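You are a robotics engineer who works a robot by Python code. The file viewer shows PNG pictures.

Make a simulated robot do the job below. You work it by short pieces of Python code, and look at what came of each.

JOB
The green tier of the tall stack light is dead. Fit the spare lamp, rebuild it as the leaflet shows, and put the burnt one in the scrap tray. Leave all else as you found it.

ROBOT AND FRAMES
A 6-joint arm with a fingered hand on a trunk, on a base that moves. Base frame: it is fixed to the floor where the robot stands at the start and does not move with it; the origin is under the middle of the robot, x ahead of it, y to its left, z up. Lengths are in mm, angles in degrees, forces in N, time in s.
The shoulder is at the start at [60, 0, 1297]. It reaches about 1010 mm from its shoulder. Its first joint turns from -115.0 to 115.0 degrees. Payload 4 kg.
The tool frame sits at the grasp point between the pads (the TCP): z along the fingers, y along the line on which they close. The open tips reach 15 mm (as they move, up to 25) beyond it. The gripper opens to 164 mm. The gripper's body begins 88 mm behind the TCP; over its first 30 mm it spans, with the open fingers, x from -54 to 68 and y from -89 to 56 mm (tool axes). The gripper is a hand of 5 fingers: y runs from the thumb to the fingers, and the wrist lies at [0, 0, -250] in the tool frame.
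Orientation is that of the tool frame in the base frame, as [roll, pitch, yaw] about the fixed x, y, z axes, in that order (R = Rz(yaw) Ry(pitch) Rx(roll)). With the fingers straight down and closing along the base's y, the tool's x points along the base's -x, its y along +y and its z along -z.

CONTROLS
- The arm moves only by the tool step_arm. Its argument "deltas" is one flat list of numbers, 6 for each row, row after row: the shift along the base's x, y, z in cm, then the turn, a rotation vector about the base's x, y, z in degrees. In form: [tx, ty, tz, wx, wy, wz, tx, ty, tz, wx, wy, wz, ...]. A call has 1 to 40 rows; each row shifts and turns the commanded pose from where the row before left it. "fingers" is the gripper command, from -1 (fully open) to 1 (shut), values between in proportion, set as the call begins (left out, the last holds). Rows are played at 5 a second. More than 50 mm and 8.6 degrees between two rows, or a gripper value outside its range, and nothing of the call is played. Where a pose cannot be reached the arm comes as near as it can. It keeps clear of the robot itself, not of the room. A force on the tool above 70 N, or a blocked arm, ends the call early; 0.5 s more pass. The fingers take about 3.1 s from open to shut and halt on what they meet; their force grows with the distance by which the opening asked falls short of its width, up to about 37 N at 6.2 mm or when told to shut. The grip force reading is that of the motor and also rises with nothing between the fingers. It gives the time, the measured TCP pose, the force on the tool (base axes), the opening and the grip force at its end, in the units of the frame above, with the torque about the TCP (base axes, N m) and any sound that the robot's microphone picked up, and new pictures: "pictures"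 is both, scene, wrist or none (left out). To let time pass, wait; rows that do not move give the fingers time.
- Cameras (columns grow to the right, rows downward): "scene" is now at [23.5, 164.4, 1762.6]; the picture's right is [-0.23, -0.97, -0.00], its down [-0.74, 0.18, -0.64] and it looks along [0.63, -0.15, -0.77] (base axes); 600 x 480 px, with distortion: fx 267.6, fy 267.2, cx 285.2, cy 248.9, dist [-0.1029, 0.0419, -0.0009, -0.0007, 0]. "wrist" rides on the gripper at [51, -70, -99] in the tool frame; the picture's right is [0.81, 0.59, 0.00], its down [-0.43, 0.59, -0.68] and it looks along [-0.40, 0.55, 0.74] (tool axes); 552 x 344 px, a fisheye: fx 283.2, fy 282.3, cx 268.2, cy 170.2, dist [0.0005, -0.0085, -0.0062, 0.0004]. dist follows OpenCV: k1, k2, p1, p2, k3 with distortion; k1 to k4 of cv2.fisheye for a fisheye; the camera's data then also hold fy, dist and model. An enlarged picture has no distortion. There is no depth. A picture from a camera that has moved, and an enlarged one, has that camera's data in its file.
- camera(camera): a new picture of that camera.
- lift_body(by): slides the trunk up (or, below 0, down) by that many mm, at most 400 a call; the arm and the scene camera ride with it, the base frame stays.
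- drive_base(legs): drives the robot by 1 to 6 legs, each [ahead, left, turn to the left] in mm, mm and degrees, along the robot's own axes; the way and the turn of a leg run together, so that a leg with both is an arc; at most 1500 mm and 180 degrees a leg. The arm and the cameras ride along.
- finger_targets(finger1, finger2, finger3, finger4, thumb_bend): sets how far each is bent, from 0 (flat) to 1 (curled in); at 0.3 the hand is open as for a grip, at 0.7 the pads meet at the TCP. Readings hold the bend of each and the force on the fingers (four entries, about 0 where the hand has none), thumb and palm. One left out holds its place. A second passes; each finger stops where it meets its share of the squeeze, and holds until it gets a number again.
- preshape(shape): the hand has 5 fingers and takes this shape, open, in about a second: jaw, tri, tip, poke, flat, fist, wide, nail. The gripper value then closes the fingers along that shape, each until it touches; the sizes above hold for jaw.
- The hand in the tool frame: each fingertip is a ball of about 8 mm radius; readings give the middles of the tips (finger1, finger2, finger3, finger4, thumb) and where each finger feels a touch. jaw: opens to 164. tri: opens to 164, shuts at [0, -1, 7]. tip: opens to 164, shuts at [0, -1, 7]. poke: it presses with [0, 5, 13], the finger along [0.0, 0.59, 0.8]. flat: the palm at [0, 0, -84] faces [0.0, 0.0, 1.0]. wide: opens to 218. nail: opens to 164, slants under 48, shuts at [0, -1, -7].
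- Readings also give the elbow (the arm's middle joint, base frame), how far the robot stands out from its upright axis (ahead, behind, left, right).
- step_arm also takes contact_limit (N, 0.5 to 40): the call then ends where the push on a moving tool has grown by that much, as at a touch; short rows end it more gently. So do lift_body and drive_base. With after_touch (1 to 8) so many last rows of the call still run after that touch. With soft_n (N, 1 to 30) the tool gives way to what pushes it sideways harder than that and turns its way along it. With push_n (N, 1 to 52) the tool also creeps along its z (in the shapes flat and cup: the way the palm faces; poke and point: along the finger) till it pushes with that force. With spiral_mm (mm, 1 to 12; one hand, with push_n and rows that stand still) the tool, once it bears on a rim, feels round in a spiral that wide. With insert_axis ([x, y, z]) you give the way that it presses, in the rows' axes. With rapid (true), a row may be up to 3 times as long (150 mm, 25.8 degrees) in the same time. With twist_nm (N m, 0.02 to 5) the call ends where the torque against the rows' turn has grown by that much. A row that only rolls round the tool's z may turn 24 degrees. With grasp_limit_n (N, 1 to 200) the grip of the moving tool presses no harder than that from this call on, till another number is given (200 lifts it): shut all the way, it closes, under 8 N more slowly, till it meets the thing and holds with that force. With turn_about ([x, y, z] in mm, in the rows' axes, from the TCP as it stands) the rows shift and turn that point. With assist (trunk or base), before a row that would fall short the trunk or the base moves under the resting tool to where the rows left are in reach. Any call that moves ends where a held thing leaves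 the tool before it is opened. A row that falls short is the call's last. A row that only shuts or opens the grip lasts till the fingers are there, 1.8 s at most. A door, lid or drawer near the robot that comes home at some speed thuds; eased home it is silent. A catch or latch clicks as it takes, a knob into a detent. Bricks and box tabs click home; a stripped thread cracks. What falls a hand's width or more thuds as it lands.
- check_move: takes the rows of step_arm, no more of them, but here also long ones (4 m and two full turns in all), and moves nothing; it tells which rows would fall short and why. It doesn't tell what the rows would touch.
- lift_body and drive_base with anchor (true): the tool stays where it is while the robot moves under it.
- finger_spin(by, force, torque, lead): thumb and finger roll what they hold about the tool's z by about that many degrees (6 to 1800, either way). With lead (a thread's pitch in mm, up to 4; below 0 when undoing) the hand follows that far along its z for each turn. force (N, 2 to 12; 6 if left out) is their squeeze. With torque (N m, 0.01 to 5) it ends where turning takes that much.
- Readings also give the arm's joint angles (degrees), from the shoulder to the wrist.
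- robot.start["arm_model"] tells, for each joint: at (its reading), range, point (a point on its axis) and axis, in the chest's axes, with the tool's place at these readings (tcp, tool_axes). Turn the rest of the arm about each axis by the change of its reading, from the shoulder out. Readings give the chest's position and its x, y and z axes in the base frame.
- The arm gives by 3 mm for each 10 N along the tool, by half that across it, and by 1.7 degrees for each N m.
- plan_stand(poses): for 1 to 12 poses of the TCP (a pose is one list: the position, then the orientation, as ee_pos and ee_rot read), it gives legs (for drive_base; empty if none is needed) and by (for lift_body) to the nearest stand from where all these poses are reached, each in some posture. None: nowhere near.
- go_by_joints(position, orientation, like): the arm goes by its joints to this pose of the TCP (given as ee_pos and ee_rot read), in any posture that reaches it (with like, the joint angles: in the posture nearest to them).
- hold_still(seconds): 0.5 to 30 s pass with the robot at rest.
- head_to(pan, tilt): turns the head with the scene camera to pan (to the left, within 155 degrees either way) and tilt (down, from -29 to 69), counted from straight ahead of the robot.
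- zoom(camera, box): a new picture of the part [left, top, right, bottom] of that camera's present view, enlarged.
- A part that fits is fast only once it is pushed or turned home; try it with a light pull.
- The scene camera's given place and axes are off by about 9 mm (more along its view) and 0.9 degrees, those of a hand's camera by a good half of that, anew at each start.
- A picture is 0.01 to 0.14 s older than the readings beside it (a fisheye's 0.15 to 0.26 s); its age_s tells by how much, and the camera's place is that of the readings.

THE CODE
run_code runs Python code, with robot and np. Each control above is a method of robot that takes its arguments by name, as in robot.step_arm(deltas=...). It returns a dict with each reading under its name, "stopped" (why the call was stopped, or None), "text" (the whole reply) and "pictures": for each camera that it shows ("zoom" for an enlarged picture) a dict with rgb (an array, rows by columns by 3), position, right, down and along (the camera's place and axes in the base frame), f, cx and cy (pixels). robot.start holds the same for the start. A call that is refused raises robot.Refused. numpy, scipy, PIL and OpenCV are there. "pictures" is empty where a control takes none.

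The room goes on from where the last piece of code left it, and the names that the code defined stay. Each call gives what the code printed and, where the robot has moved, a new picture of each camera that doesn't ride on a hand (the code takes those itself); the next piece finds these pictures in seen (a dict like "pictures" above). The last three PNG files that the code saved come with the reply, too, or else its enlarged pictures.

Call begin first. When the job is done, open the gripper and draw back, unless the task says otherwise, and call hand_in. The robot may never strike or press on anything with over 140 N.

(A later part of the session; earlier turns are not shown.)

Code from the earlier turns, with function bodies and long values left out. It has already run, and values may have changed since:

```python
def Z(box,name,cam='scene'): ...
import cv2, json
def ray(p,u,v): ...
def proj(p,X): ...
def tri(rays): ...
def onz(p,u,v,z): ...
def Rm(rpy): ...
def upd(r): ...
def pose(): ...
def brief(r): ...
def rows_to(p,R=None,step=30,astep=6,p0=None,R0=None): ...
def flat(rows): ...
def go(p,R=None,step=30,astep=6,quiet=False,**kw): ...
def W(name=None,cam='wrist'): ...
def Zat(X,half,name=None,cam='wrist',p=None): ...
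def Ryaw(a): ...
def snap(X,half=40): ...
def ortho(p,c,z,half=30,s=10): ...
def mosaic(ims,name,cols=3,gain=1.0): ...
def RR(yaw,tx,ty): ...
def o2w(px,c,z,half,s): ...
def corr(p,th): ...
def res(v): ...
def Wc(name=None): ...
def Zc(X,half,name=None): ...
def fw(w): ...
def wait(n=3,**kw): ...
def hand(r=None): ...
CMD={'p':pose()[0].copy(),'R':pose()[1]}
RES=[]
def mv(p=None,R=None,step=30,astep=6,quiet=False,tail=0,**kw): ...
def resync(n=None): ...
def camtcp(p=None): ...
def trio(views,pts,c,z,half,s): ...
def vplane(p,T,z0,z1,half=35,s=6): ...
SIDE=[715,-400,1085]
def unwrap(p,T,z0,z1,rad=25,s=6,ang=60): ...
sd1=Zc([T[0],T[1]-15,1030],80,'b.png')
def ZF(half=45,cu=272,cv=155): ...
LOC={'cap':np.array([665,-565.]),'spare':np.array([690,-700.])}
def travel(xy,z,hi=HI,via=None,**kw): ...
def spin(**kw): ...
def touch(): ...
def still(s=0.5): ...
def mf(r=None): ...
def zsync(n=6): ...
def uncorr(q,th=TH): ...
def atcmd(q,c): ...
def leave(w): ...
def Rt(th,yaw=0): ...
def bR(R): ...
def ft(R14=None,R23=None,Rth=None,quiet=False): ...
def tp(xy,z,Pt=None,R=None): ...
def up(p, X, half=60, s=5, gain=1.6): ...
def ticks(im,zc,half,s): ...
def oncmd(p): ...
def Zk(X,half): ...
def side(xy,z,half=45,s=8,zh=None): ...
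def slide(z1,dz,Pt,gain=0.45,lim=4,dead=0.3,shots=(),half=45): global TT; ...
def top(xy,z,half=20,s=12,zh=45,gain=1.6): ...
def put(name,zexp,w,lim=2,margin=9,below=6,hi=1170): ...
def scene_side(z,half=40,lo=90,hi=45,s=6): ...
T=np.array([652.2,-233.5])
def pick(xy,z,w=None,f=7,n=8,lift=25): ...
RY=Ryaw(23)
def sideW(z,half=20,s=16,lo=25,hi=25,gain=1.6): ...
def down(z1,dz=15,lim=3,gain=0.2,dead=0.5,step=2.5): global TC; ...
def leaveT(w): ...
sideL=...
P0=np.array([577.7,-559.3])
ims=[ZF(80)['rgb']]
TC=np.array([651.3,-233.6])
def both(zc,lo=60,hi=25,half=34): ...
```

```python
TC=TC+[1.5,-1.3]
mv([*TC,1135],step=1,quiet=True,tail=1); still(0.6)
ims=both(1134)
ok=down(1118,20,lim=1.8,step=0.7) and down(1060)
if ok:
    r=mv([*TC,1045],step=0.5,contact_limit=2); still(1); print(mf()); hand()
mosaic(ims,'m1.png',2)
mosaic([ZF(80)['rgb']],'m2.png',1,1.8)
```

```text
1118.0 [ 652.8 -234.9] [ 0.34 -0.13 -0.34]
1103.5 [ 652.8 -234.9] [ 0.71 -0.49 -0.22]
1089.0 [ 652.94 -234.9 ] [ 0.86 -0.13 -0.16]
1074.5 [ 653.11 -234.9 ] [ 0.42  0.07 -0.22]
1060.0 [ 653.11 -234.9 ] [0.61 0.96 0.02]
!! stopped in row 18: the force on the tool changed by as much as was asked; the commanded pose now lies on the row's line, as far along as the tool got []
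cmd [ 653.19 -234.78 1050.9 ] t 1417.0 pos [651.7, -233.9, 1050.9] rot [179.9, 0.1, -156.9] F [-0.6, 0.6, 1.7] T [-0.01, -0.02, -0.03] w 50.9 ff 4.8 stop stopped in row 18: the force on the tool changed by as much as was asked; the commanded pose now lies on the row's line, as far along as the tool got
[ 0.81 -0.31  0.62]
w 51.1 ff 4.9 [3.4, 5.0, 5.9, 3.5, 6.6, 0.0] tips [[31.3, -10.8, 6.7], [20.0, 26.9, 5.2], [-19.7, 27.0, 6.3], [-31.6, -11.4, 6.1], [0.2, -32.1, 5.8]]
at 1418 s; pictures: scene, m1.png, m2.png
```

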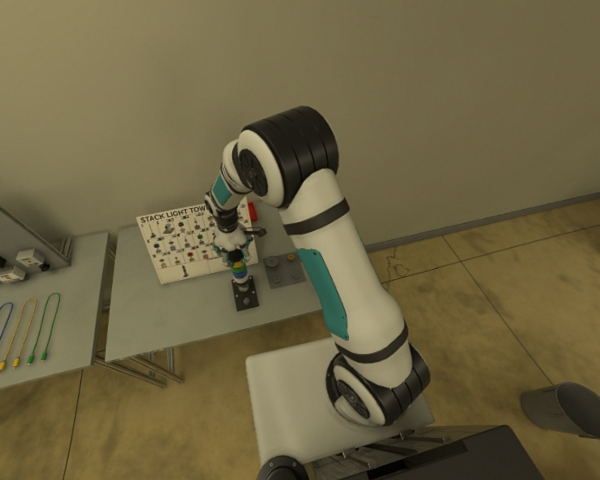

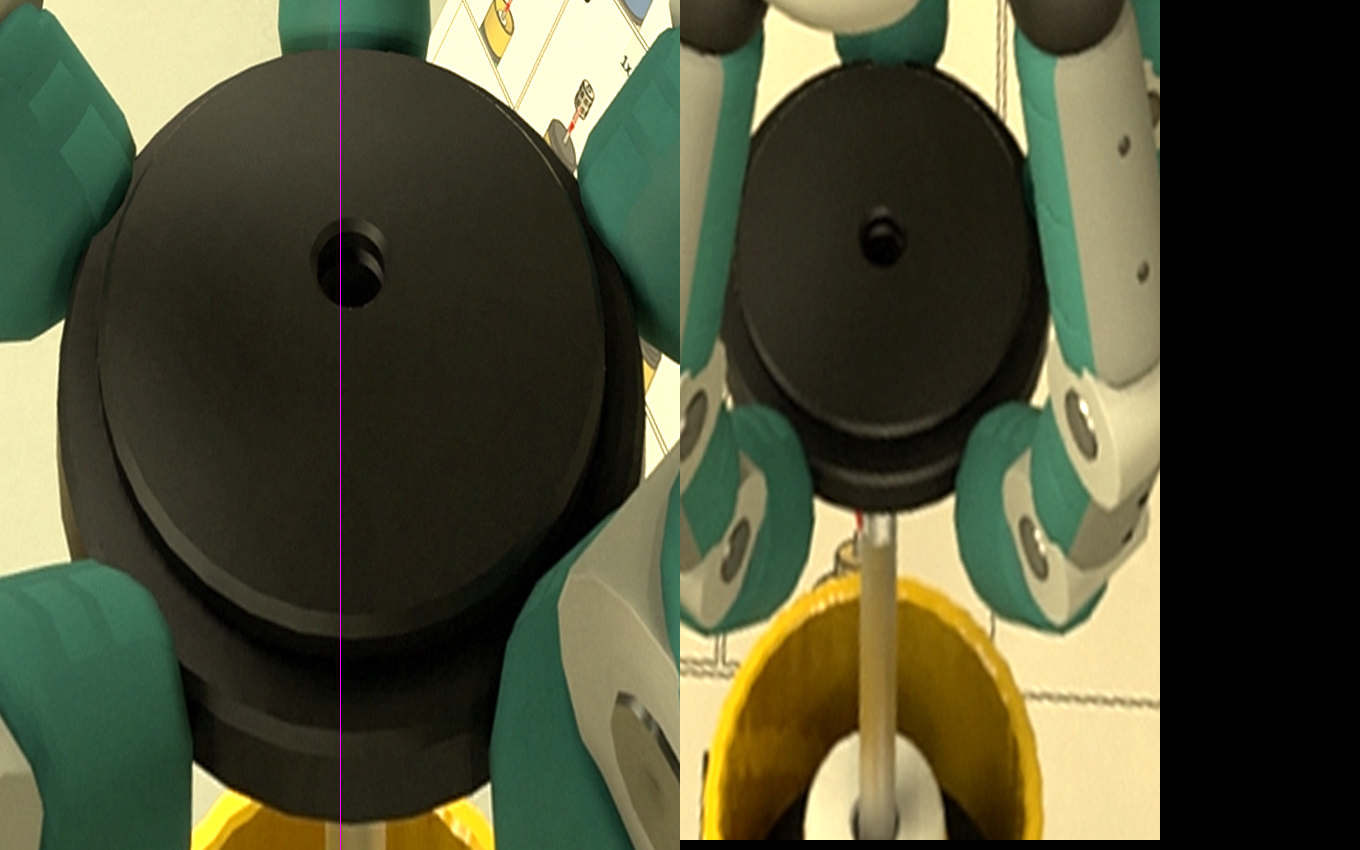

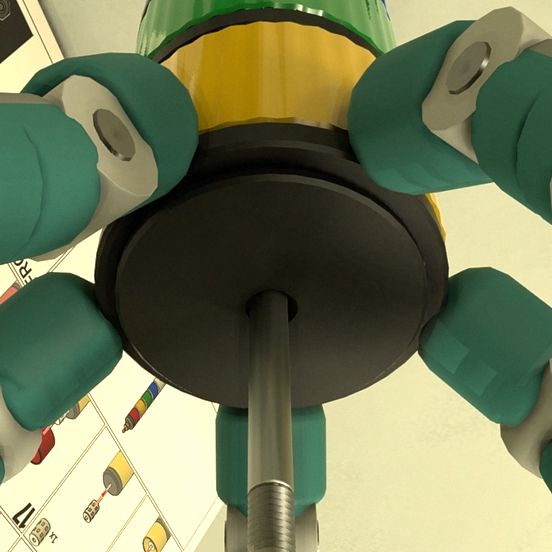

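```python
ims=[leaveT(72)]
mv([*LOC['rlamp'],1170],quiet=True,fingers=fw(40)); mv([*LOC['rlamp'],855],tail=1); still()
ims.append(top(LOC['rlamp'],824,23,12,50))
mosaic(ims,'m1.png',2,1.2)
```

```text
zsync [-1.91  0.96  0.3   0.22  0.    0.1 ]
cmd [ 845. -530.  855.] t 1432.5 pos [842.8, -529.2, 854.5] rot [179.8, 0.1, -156.9] F [-1.2, -0.5, -0.2] T [-0.01, -0.02, 0.02] w 39.3 ff 0.1 stop None
at 1433 s; pictures: scene, m1.png
```

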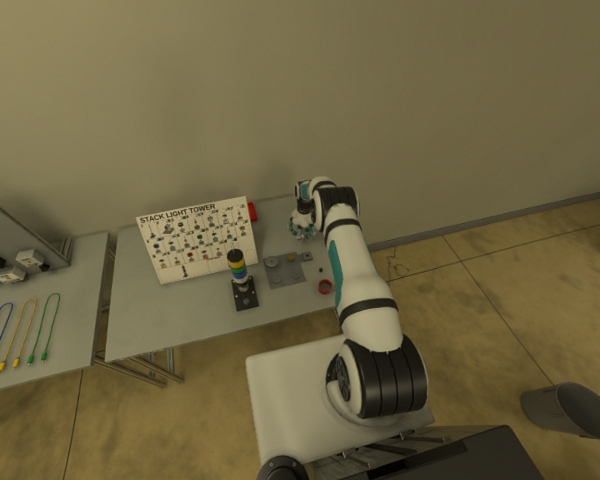

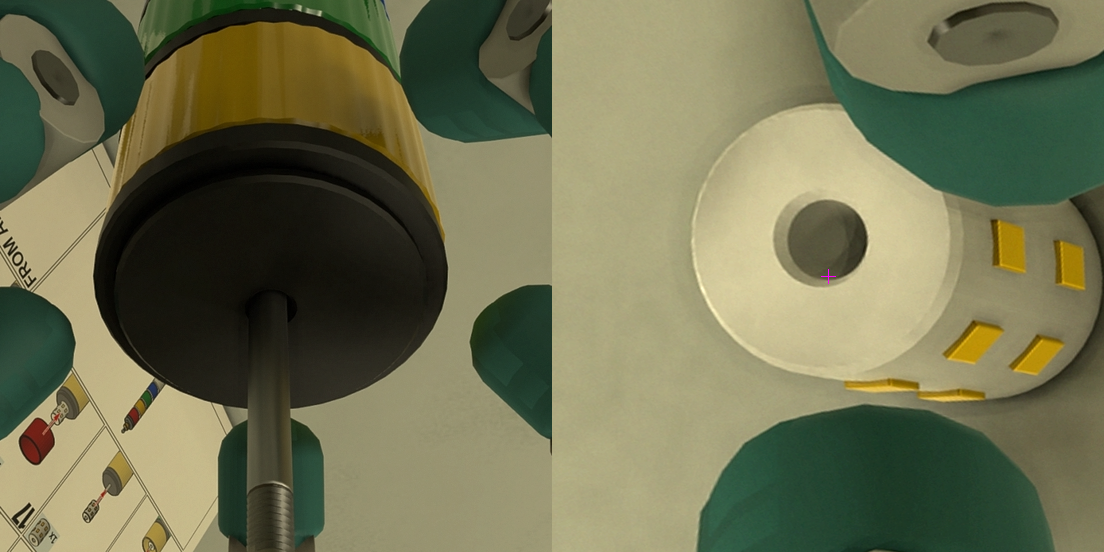

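```python
ok=pick(LOC['rlamp']+[3.0,0.4],821)
mv([*CMD['p'][:2],1170],quiet=True); mv([*TC,1170],quiet=True); mv([*TC,1146],step=4,tail=1); still(1)
mosaic([sideW(1130,lo=30,hi=22),scene_side(1125,half=25,lo=55,hi=35,s=9)],'m1.png',2)
```

```text
cmd [ 848.  -529.6  821. ] t 1436.0 pos [847.9, -528.5, 820.9] rot [179.8, 0.1, -156.9] F [0.1, 0.1, 0.5] T [0.01, 0.02, 0.02] w 39.3 ff 0.1 stop None
[0.13 0.03 0.15]
w 17.2 ff 7.2 [6.8, 6.4, 6.9, 6.0, 7.3, 0.0] tips [[17.1, -5.6, 6.0], [10.9, 14.6, 7.3], [-8.8, 11.5, 6.9], [-15.3, -4.8, 4.9], [0.2, -15.8, 6.7]]
touch [[11.5, -5.5, 6.3], [5.8, 10.3, 6.7], [-4.9, 8.2, 7.3], [-11.1, -3.6, 6.1], [0.8, -11.4, 7.0]]
[-0.03 -0.08 -0.2 ] [6.5, 6.5, 6.7, 6.0, 7.6, 0.0]
cmd [ 653.24 -234.71 1146.  ] t 1451.2 pos [653.5, -232.2, 1147.7] rot [179.8, 0.1, -156.9] F [0.0, 0.0, -0.1] T [0.02, -0.03, -0.03] w 16.8 ff 7.4 stop None
at 1452 s; pictures: scene, m1.png
```

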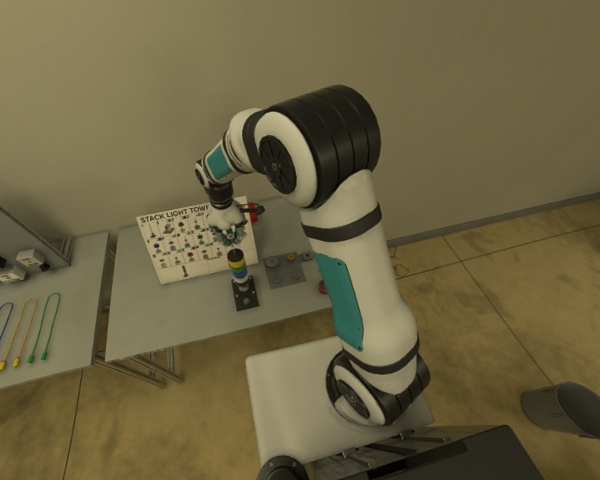

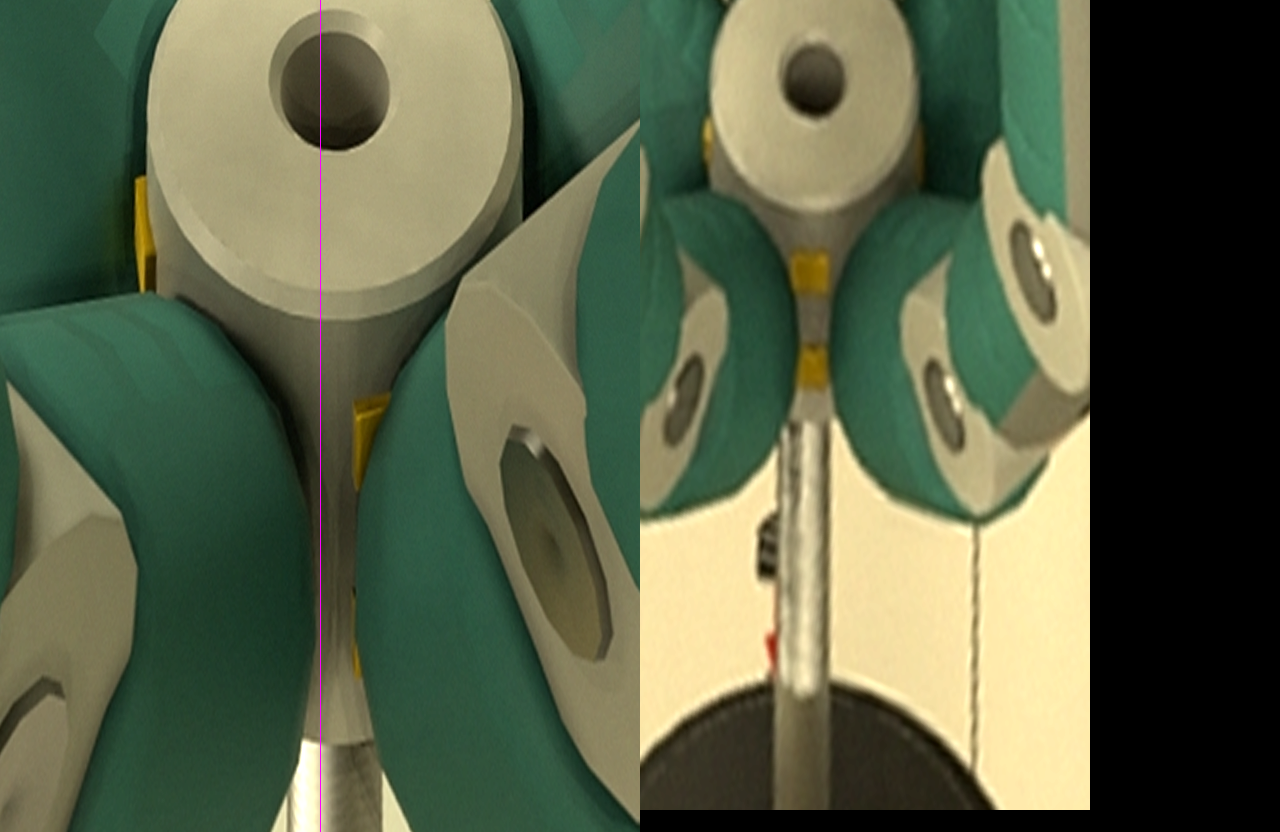

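```python
TC=TC+[0.2,0.9]
mv([*TC,1143],step=1,quiet=True,tail=1)
ok=down(1128,15,lim=2,step=0.7) and down(1080)
if ok:
    r=mv([*TC,1066],step=0.5,contact_limit=1.5); still(1); print(mf()); hand()
ims=[ZF(80)['rgb']]
if ok and abs(CMD['p'][2]-1071)<3:
    ims.append(leaveT(42))
    mv([*P0,1170],quiet=True,fingers=fw(74)); mv([*P0,870],tail=1); still()
    ims.append(top(P0,832,34.5,8,75))
mosaic(ims,'m1.png',3,1.3)
```

```text
1128.0 [ 653.44 -233.81] [ 0.38 -0.03 -0.29]
1116.0 [ 653.44 -233.81] [0.99 0.34 0.03]
1104.0 [ 653.63 -233.81] [ 1.17 -0.69 -0.05]
1092.0 [ 653.87 -233.95] [ 0.92 -0.33 -0.11]
1080.0 [ 654.05 -233.95] [ 0.32 -1.24 -0.05]
!! stopped in row 21: the force on the tool changed by as much as was asked; the commanded pose now lies on the row's line, as far along as the tool got []
cmd [ 654.05 -234.09 1072.03] t 1473.0 pos [653.0, -232.2, 1072.0] rot [179.8, 0.1, -156.9] F [1.0, 0.4, 1.1] T [0.0, 0.01, -0.01] w 17.4 ff 5.3 stop stopped in row 21: the force on the tool changed by as much as was asked; the commanded pose now lies on the row's line, as far along as the tool got
[1.08 0.31 0.36]
w 17.1 ff 5.0 [4.8, 4.7, 6.2, 5.1, 6.1, 0.0] tips [[16.8, -5.6, 5.4], [10.0, 14.3, 5.6], [-8.7, 12.8, 7.0], [-15.7, -5.3, 5.6], [0.2, -15.8, 6.7]]
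zsync [-2.11  1.87 -0.33  0.21  0.02  0.1 ]
cmd [ 577.7 -559.3  870. ] t 1487.4 pos [574.2, -557.1, 868.7] rot [179.8, 0.1, -156.9] F [0.3, -0.4, 0.3] T [0.0, 0.02, -0.01] w 73.6 ff 0.1 stop None
at 1488 s; pictures: scene, m1.png
```

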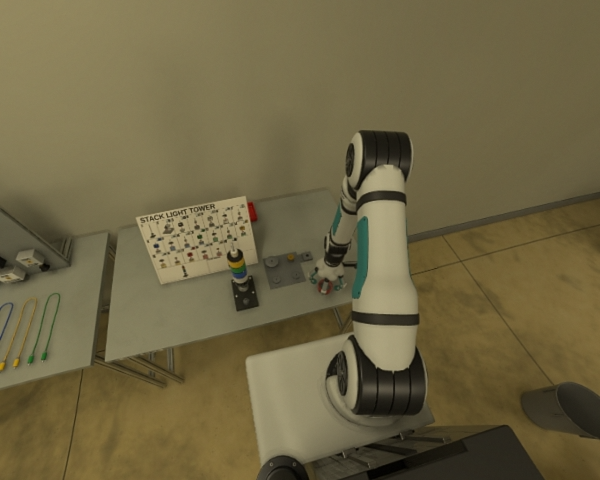

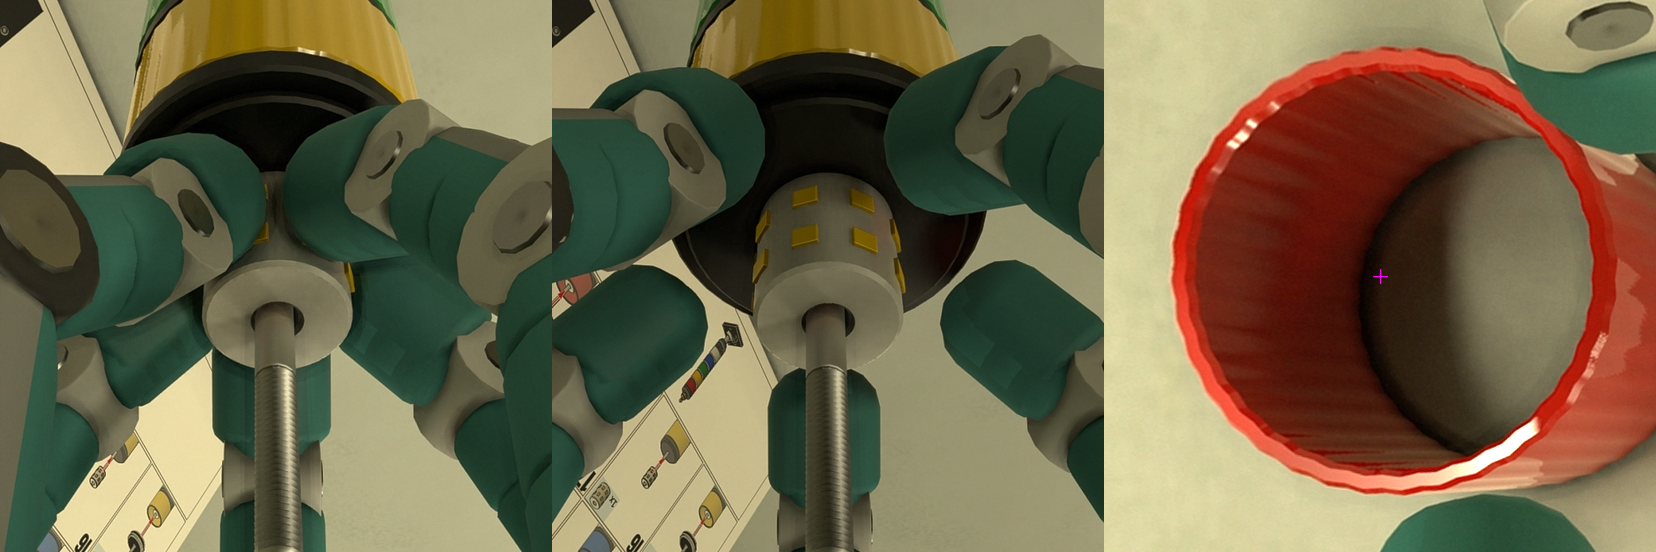

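```python
ok=pick(np.array([578.4,-560.9]),825,n=10)
if ok:
    TC=np.array([654.2,-235.0])
    mv([*CMD['p'][:2],1170],quiet=True); mv([*TC,1170],quiet=True)
    mv([*TC,1105],step=8,contact_limit=3,quiet=True); r=mv([*TC,1081],step=3,contact_limit=2); still(1)
    mosaic([sideL(1062,lo=60,hi=45),scene_side(1062,half=45,lo=85,hi=70,s=6)],'m1.png',2)
```

```text
cmd [ 578.4 -560.9  825. ] t 1491.2 pos [576.9, -559.7, 823.8] rot [179.8, 0.1, -156.9] F [-0.2, 1.4, -0.1] T [0.03, -0.01, 0.01] w 73.6 ff 0.0 stop None
[-0.04 -0.04 -0.11]
w 51.4 ff 6.6 [5.1, 6.5, 5.6, 6.4, 6.1, 0.0] tips [[30.7, -9.7, 5.5], [20.0, 27.0, 6.1], [-20.2, 28.3, 5.6], [-32.3, -10.0, 6.6], [-0.6, -32.0, 5.8]]
touch [[24.9, -9.1, 6.1], [15.6, 23.4, 6.1], [-16.7, 22.6, 5.9], [-26.6, -8.6, 5.6], [0.0, -25.6, 6.3]]
[ 0.   -0.36 -0.14] [4.9, 6.5, 5.9, 6.4, 6.2, 0.0]
cmd [ 654.2 -235.  1081. ] t 1510.0 pos [651.0, -233.9, 1081.3] rot [179.8, 0.0, -156.9] F [0.3, 0.9, -0.1] T [0.01, 0.01, 0.0] w 50.0 ff 7.0 stop None
at 1511 s; pictures: scene, m1.png
```

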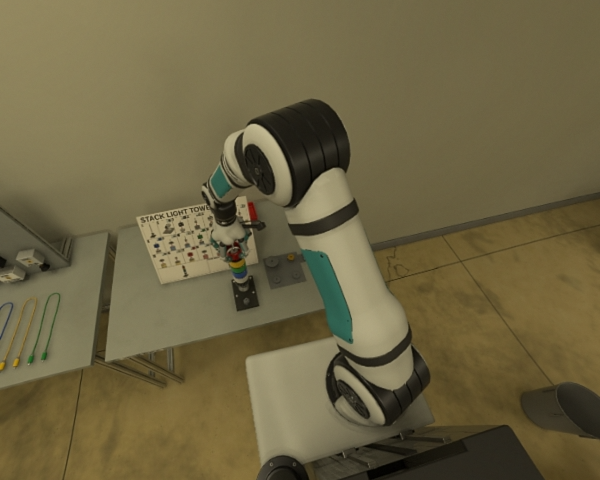

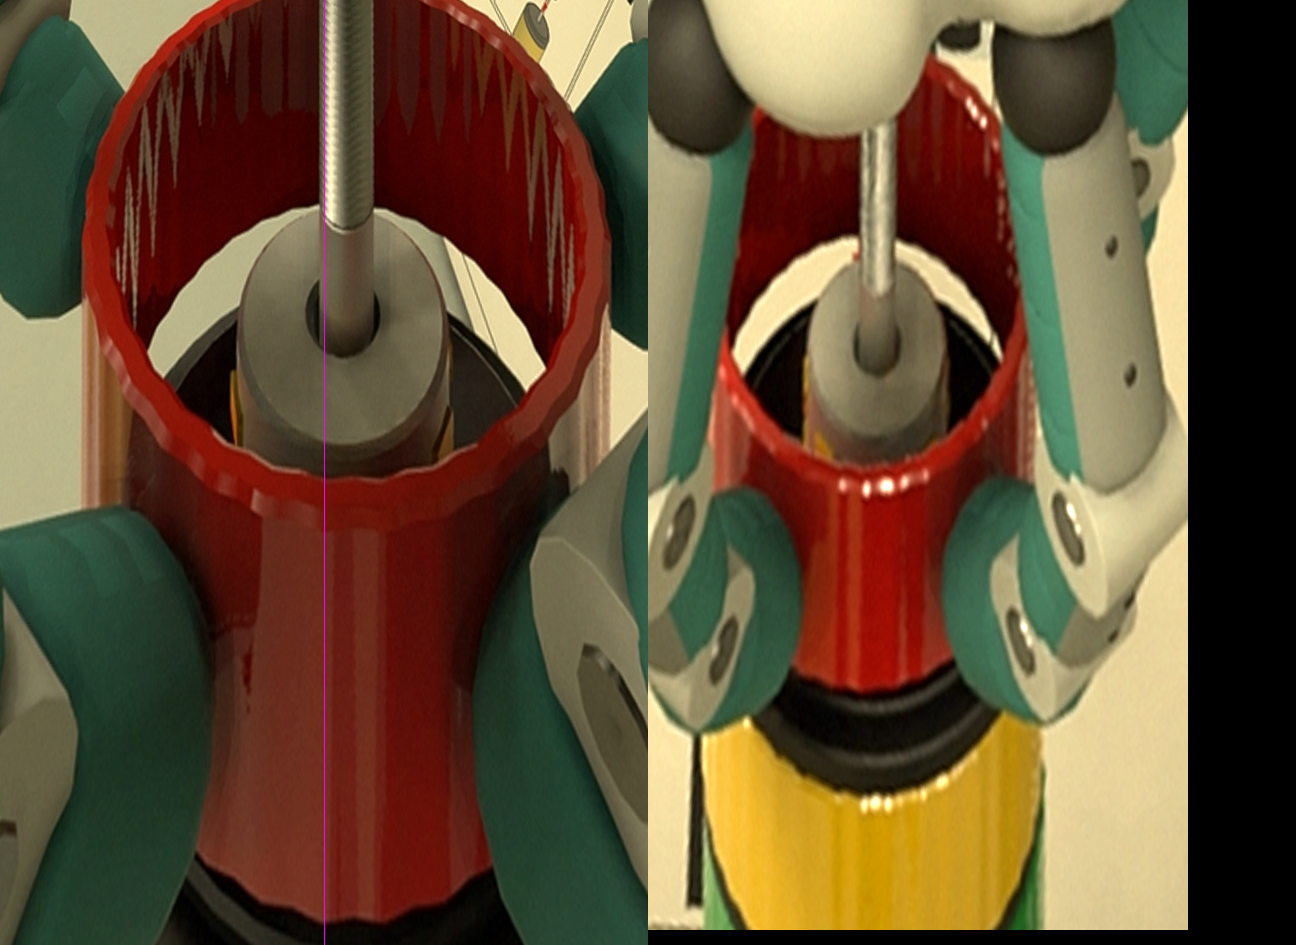

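```python
TC=TC+[-0.1,-0.5]
mv([*TC,1081],step=1,quiet=True)
r=mv([*TC,1066],step=0.5,contact_limit=2); still(1); print(mf()); hand()
ims=[ZF(80)['rgb']]
if abs(CMD['p'][2]-1072)<2.2:
    ims.append(leaveT(74))
    mv([*LOC['lid'],1170],quiet=True,fingers=fw(70)); mv([*LOC['lid'],865],tail=1); still()
    ims.append(top(LOC['lid'],823.5,34.5,8,75))
mosaic(ims,'m1.png',3,1.3)
```

```text
!! stopped in row 23: the force on the tool changed by as much as was asked; the commanded pose now lies on the row's line, as far along as the tool got []
cmd [ 654.1 -235.5 1070.9] t 1516.7 pos [652.6, -232.8, 1070.9] rot [179.8, 0.1, -156.9] F [-0.4, -0.2, 0.8] T [0.02, 0.0, 0.0] w 49.8 ff 6.6 stop stopped in row 23: the force on the tool changed by as much as was asked; the commanded pose now lies on the row's line, as far along as the tool got
[-0.04 -0.72  0.73]
w 49.8 ff 7.2 [5.1, 4.8, 4.5, 5.1, 4.4, 0.0] tips [[28.9, -10.6, 4.5], [18.0, 24.8, 4.9], [-18.8, 25.8, 5.3], [-29.6, -9.6, 5.7], [-0.2, -29.0, 5.9]]
zsync [-2.56  2.04 -1.5   0.22  0.    0.1 ]
cmd [ 742.2 -370.5  865. ] t 1529.2 pos [740.0, -368.4, 865.4] rot [179.8, 0.1, -156.9] F [0.2, 0.2, -0.2] T [-0.01, -0.03, -0.04] w 68.4 ff 0.0 stop None
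at 1530 s; pictures: scene, m1.png
```

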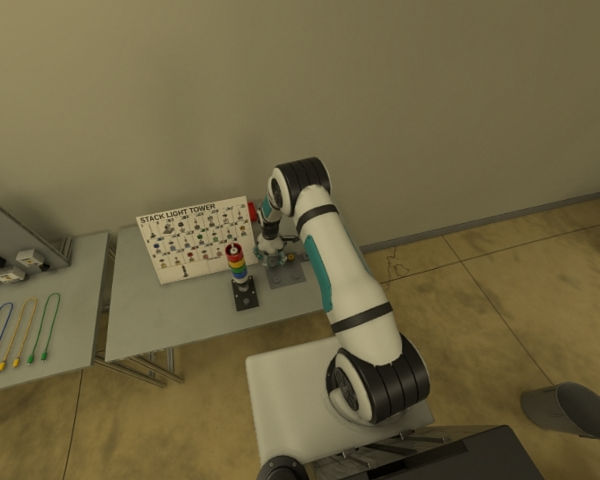

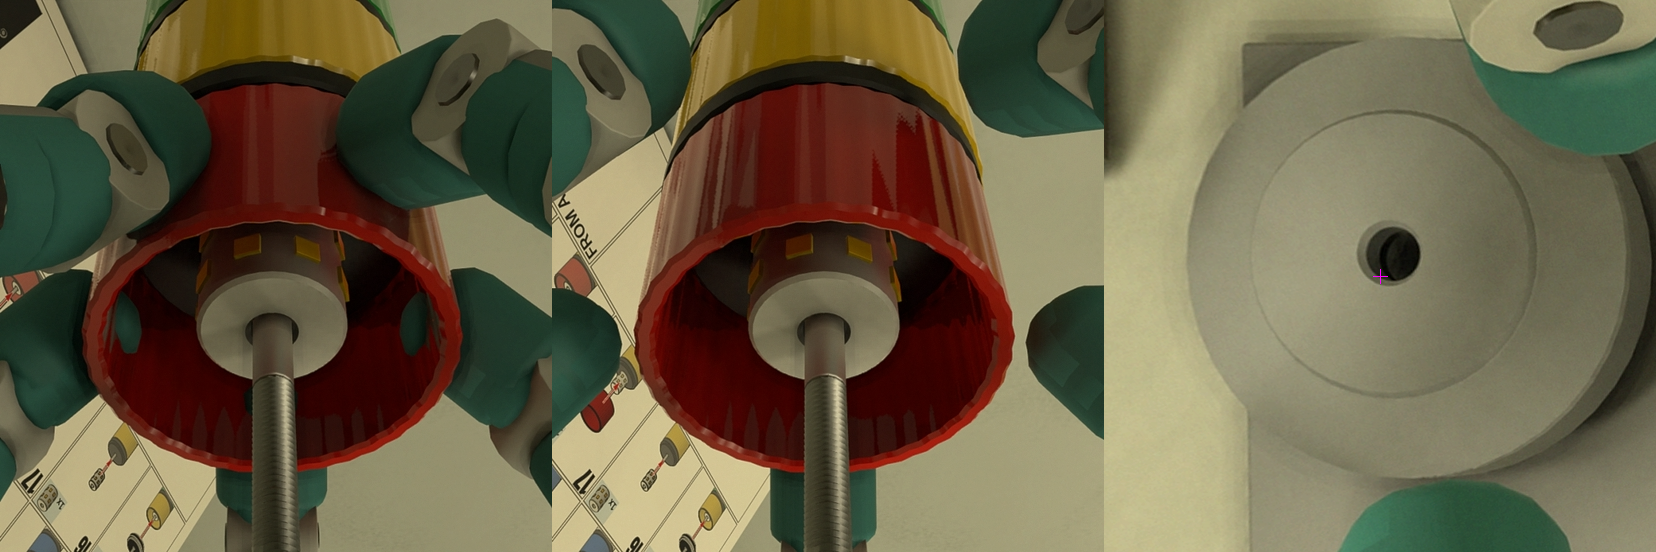

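```python
ok=pick(np.array([745.0,-371.7]),823.0,n=10,f=7)
if ok:
    TC=np.array([654.6,-235.8])
    mv([*CMD['p'][:2],1170],quiet=True); mv([*TC,1170],quiet=True)
    r=mv([*TC,1138],step=3,contact_limit=2,tail=1); still(1); hand()
    mosaic(both(1137,lo=70),'m1.png',2)
```

```text
cmd [ 745.  -371.7  823. ] t 1533.1 pos [743.8, -369.7, 823.5] rot [179.8, 0.0, -156.9] F [0.3, 2.1, -0.1] T [0.0, -0.02, 0.01] w 68.4 ff 0.1 stop None
[ 0.   -0.39  0.15]
w 48.9 ff 7.2 [5.5, 6.8, 6.6, 6.2, 8.4, 0.0] tips [[32.0, -9.7, 5.0], [20.0, 28.0, 7.1], [-20.0, 25.9, 7.0], [-30.7, -10.8, 7.6], [0.1, -31.1, 6.5]]
touch [[26.5, -8.6, 6.0], [17.2, 22.7, 6.7], [-16.7, 22.6, 7.0], [-24.9, -9.1, 7.4], [-0.6, -26.0, 6.7]]
[ 0.18 -0.06 -0.23] [5.9, 7.3, 6.7, 6.0, 8.3, 0.0]
cmd [ 654.6 -235.8 1138. ] t 1547.2 pos [652.3, -234.7, 1138.7] rot [179.7, 0.1, -156.9] F [-0.9, -0.3, 0.1] T [0.0, 0.03, -0.02] w 49.9 ff 7.0 stop None
w 49.9 ff 7.2 [6.3, 7.3, 6.5, 6.3, 7.7, 0.1] tips [[32.0, -9.7, 5.0], [20.0, 28.0, 7.1], [-19.5, 27.1, 5.9], [-31.2, -10.0, 6.5], [0.1, -31.1, 6.5]]
at 1548 s; pictures: scene, m1.png
```

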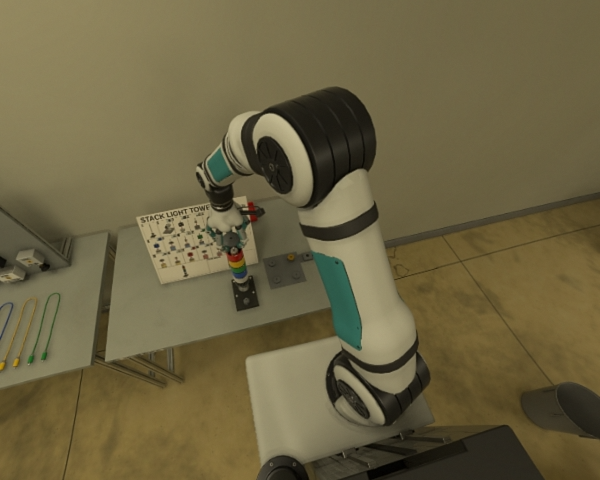

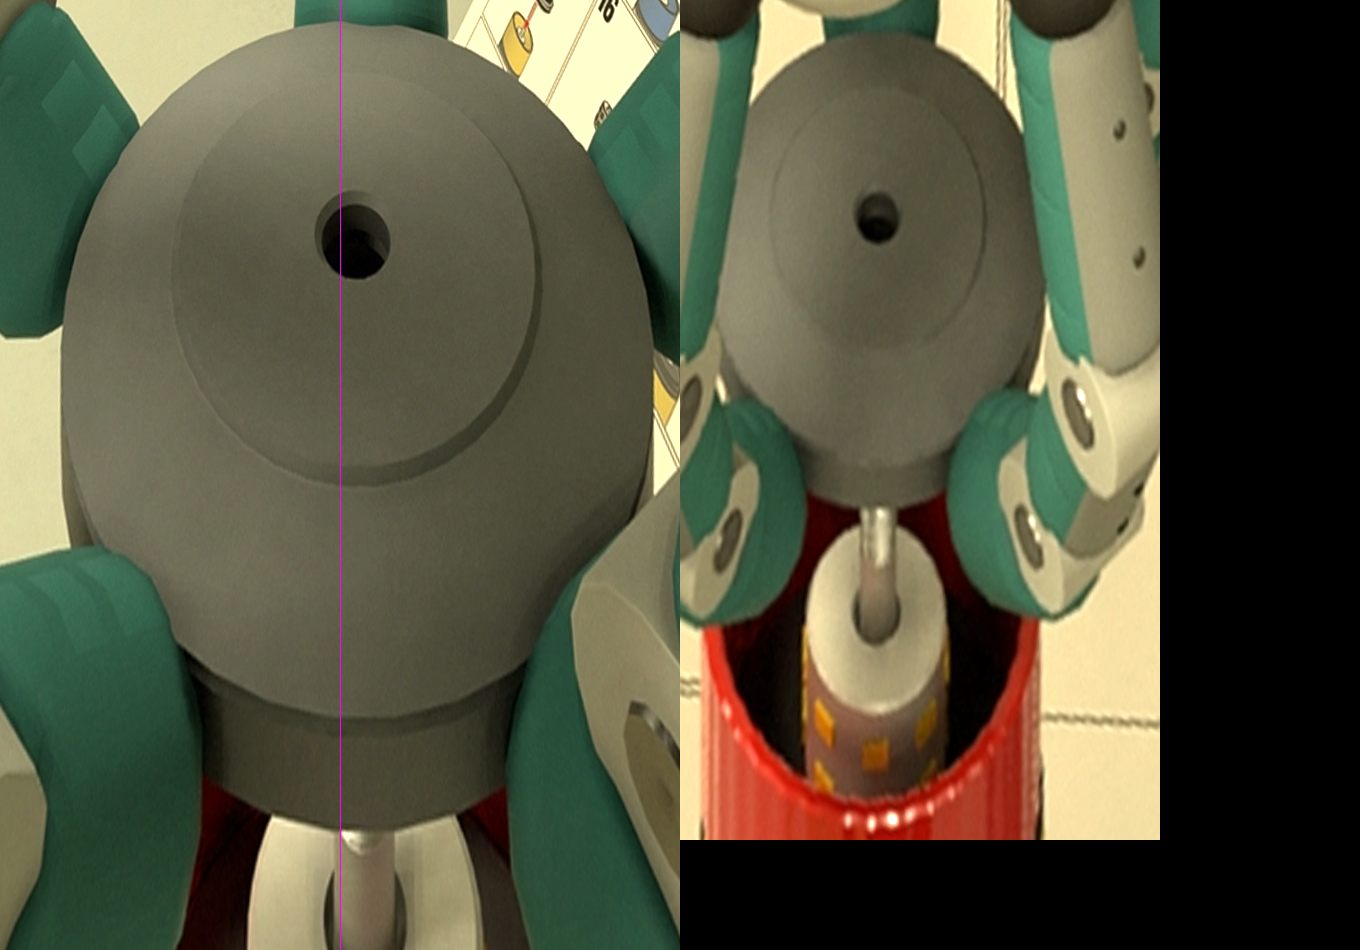

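```python
TC=TC+[0.8,-0.2]
mv([*TC,1135],step=1,quiet=True,tail=1)
ok=down(1118,20,lim=1.8,step=0.7) and down(1099)
if ok:
    r=mv([*TC,1084],step=0.5,contact_limit=2); still(1); print(mf()); hand()
mosaic([ZF(80)['rgb']],'m2.png',1,1.8)
```

```text
1118.0 [ 655.4 -236. ] [ 0.    0.08 -0.35]
1108.5 [ 655.4 -236. ] [-0.09 -0.14 -0.48]
1099.0 [ 655.4 -236. ] [ 0.11  0.05 -0.55]
!! stopped in row 22: the force on the tool changed by as much as was asked; the commanded pose now lies on the row's line, as far along as the tool got []
cmd [ 655.4 -236.  1090.5] t 1565.0 pos [653.4, -233.9, 1090.5] rot [179.7, 0.2, -156.9] F [0.7, 0.3, 0.3] T [0.02, 0.01, 0.03] w 48.5 ff 7.1 stop stopped in row 22: the force on the tool changed by as much as was asked; the commanded pose now lies on the row's line, as far along as the tool got
[ 0.09 -0.32  0.3 ]
w 49.2 ff 7.0 [5.8, 5.8, 5.6, 5.2, 6.0, 0.0] tips [[31.0, -10.3, 4.3], [19.1, 25.7, 6.2], [-18.4, 25.7, 6.2], [-29.8, -10.7, 6.0], [0.5, -30.9, 6.0]]
at 1566 s; pictures: scene, m2.png
```

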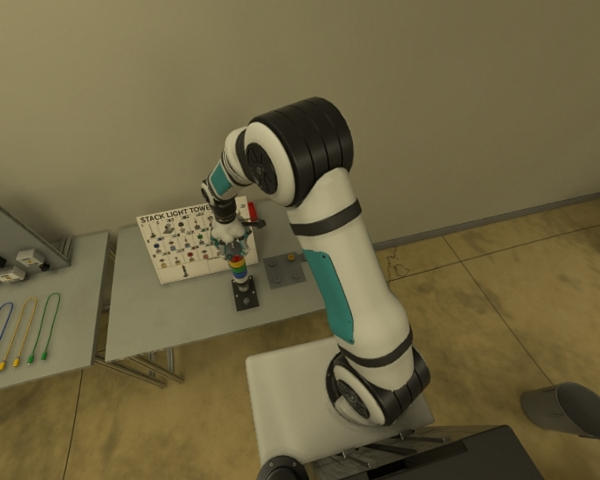

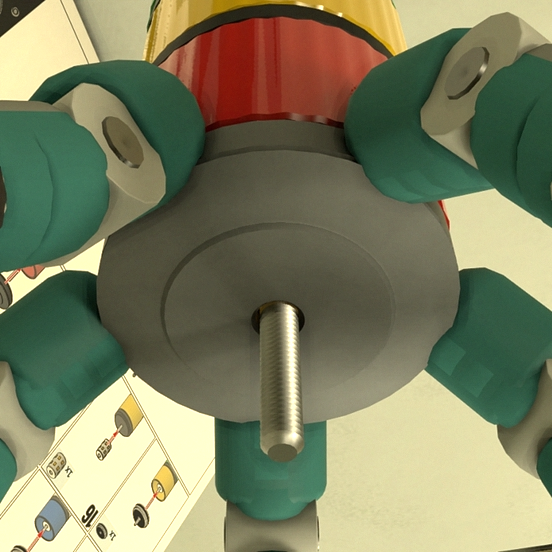

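```python
ims=[leaveT(72)]
mv([655,-300,1180],quiet=True,tail=1); RES.clear()
for q in [[0,-20,0],[0,0,0],[20,0,0],[0,0,0],[-20,0,0],[0,0,0],[0,20,0],[0,0,0]]:
    mv(np.array([655,-300,1180])+q,tail=2,quiet=True)
resync()
mv([715,-400,1170],Ryaw(36),quiet=True,fingers=-1); mv(SIDE,tail=2); still(1)
sd2=Zc([652.3,-233.5-15,1030],80)
mosaic([sd1['rgb'],sd2['rgb']],'m1.png',2,1.7)
```

```text
zsync [-1.54  2.5  -0.02  0.35 -0.05  0.1 ]
resync [-2.25  2.46 -1.35  0.28  0.05  0.1 ] 8
cmd [ 715. -400. 1085.] t 1584.2 pos [715.4, -402.2, 1085.4] rot [-179.6, -0.1, -144.2] F [0.2, 0.2, -0.5] T [0.01, -0.02, 0.0] w 163.7 ff 0.1 stop None
at 1585 s; pictures: scene, m1.png
```

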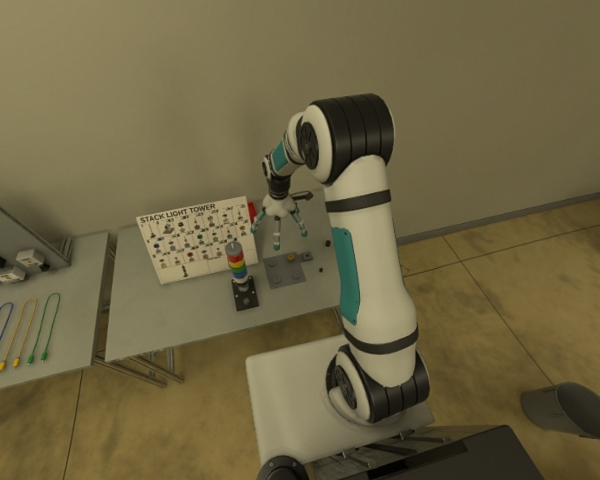

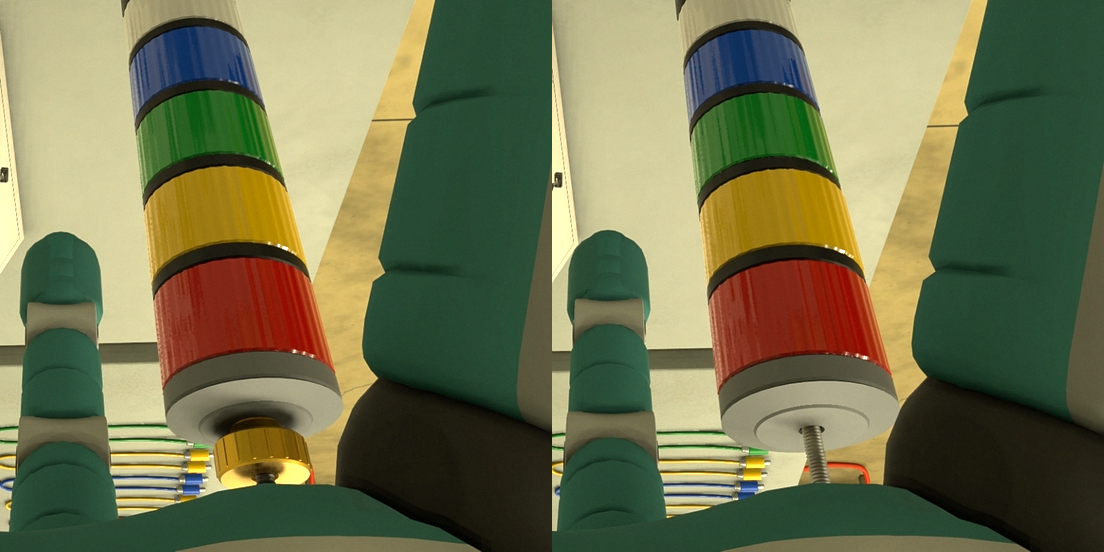

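```python
mv([*LOC['nut'],1050],RY,quiet=True,fingers=fw(50),tail=4)
r=upd(robot.preshape(shape='tip'))
mv([*LOC['nut'],900],quiet=True,fingers=fw(46),tail=4); mv([*LOC['nut'],858],step=10,tail=1); still(); hand()
mosaic([top(LOC['nut'],824,23,12,50)],'m1.png',1)
```

```text
cmd [ 745.4 -454.9  858. ] t 1591.7 pos [744.9, -455.4, 859.4] rot [-179.8, 0.1, -157.0] F [-0.6, 0.0, -0.2] T [-0.03, 0.01, -0.02] w 45.5 ff 0.1 stop None
w 45.6 ff 0.0 [0.1, 0.0, 0.0, 0.1, 0.0, 0.1] tips [[112.6, -36.4, -11.7], [18.1, 25.1, 6.6], [-18.2, 25.3, 5.8], [-111.9, -36.3, -10.4], [-0.8, -31.4, 6.8]]
at 1592 s; pictures: scene, m1.png
```

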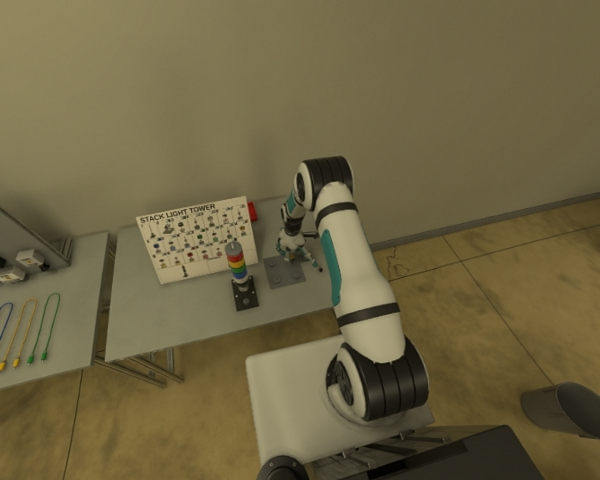

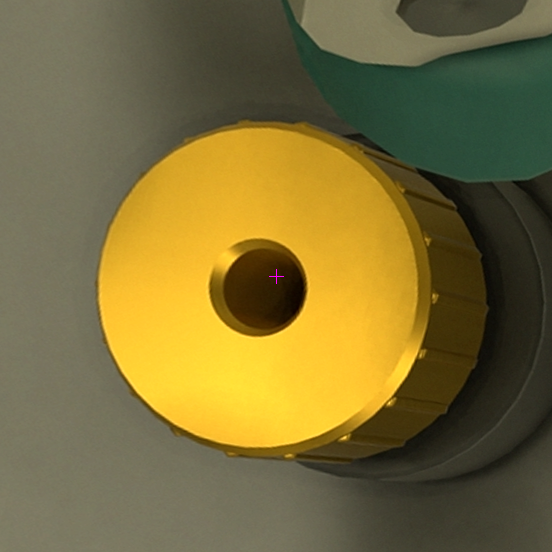

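```python
ok=pick(LOC['nut']+[-0.8,1.2],825.7,n=10,f=10)
if ok:
    TC=np.array([652.6,-233.4])
    mv([*CMD['p'][:2],1170],quiet=True); mv([*TC,1170],quiet=True)
    r=mv([*TC,1141],step=3,contact_limit=2,tail=1); still(1); hand()
    mosaic([sideW(1125,lo=32,hi=24),scene_side(1125,half=25,lo=55,hi=35,s=9)],'m1.png',2)
```

```text
cmd [ 744.6 -453.7  825.7] t 1595.0 pos [744.8, -454.4, 825.6] rot [-179.9, 0.2, -157.1] F [-0.1, 0.2, 0.5] T [-0.02, -0.01, -0.01] w 45.6 ff 0.0 stop None
[ 1.13 -1.53  0.4 ]
w 21.6 ff 9.7 [0.0, 5.3, 5.5, 0.0, 10.8, 0.1] tips [[100.4, -32.3, 0.6], [11.9, 15.8, 6.6], [-12.1, 16.4, 6.1], [-89.3, -29.6, 5.2], [0.5, -18.5, 6.8]]
touch [None, [8.1, 11.8, 5.2], [-8.9, 11.3, 5.8], None, [0.8, -13.2, 7.3]]
[ 0.13 -0.24 -0.26] [0.1, 5.5, 5.6, 0.0, 9.8, 0.0]
cmd [ 652.6 -233.4 1141. ] t 1610.0 pos [651.8, -232.9, 1142.4] rot [-179.8, 0.1, -157.0] F [-0.3, 0.2, 0.1] T [0.04, 0.04, 0.01] w 22.2 ff 10.1 stop None
w 22.2 ff 10.1 [0.0, 6.4, 5.8, 0.2, 10.3, 0.1] tips [[100.4, -32.3, 0.6], [12.3, 16.0, 6.3], [-11.8, 16.4, 6.1], [-89.3, -29.6, 5.2], [0.5, -18.5, 6.8]]
at 1611 s; pictures: scene, m1.png
```

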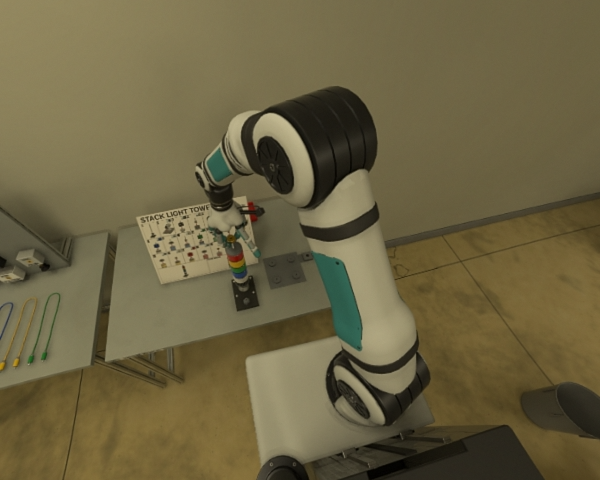

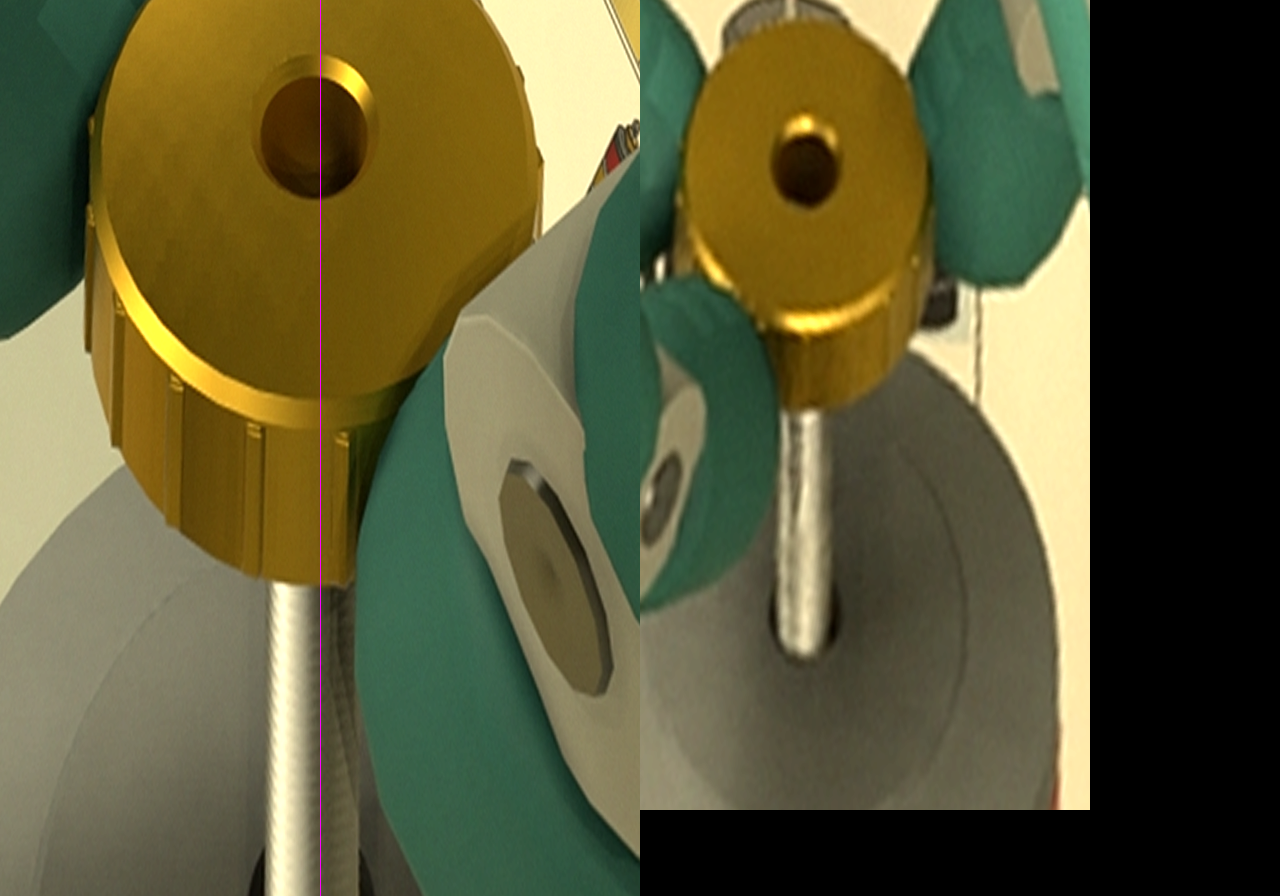

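```python
TC=TC+[0.2,-0.3]
ok=down(1126,20,lim=1.8,step=0.7) and down(1119,lim=2,step=0.7)
if ok:
    r=mv([*TC,1106],step=0.5,contact_limit=2); still(1); print(mf()); hand()
mosaic([ZF(55)['rgb']],'m2.png',1,1.6)
```

```text
1126.0 [ 652.8 -233.7] [ 0.21  0.23 -0.28]
1119.0 [ 652.8 -233.7] [ 0.34 -0.63 -0.32]
!! stopped in row 15: the force on the tool changed by as much as was asked; the commanded pose now lies on the row's line, as far along as the tool got []
cmd [ 652.8  -233.76 1112.51] t 1623.8 pos [652.0, -232.6, 1112.5] rot [-179.7, 0.1, -157.1] F [1.3, -1.7, -2.5] T [-0.09, -0.03, -0.01] w 22.4 ff 10.2 stop stopped in row 15: the force on the tool changed by as much as was asked; the commanded pose now lies on the row's line, as far along as the tool got
[ 0.91 -1.51 -2.34]
w 22.4 ff 9.9 [0.1, 5.5, 4.9, 0.1, 10.3, 0.1] tips [[100.4, -32.3, 0.6], [12.3, 16.0, 6.3], [-12.4, 15.6, 6.0], [-89.3, -29.6, 5.2], [0.5, -18.5, 6.8]]
at 1625 s; pictures: scene, m2.png
```

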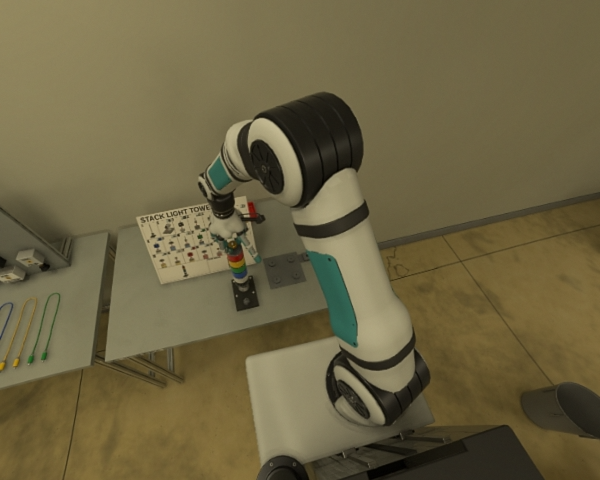

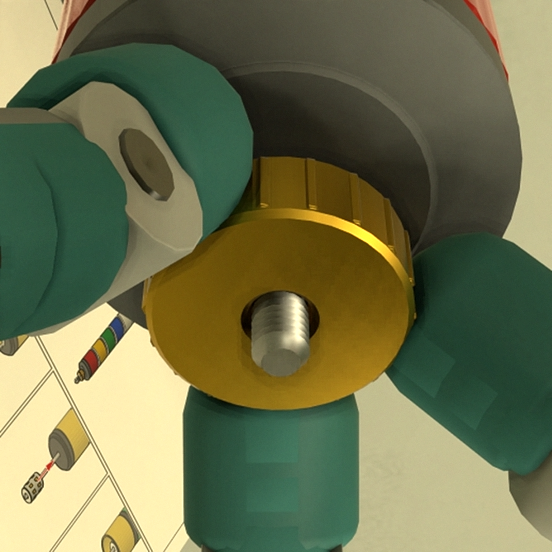

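```python
ims=[ZF(55)['rgb']]
r=spin(by=900,force=8,lead=1,torque=0.2); turned=r.get('fingers rolled',0); print(r['joint angles'])
still(); ims.append(ZF(55)['rgb'])
mosaic(ims,'m1.png',2,1.6)
```

```text
t 1676.5 pos [650.9, -232.6, 1109.3] rot [179.4, -0.3, 22.5] F [-0.1, 1.2, -0.8] T [0.02, -0.01, -0.01] w 29.5 ff 0.0 stop None
['fingers rolled: 900.0', 'strokes: 6'] []
[-24.0, 32.2, 0.0, 103.8, -0.9, 43.6, 92.1]
at 1677 s; pictures: scene, m1.png
```

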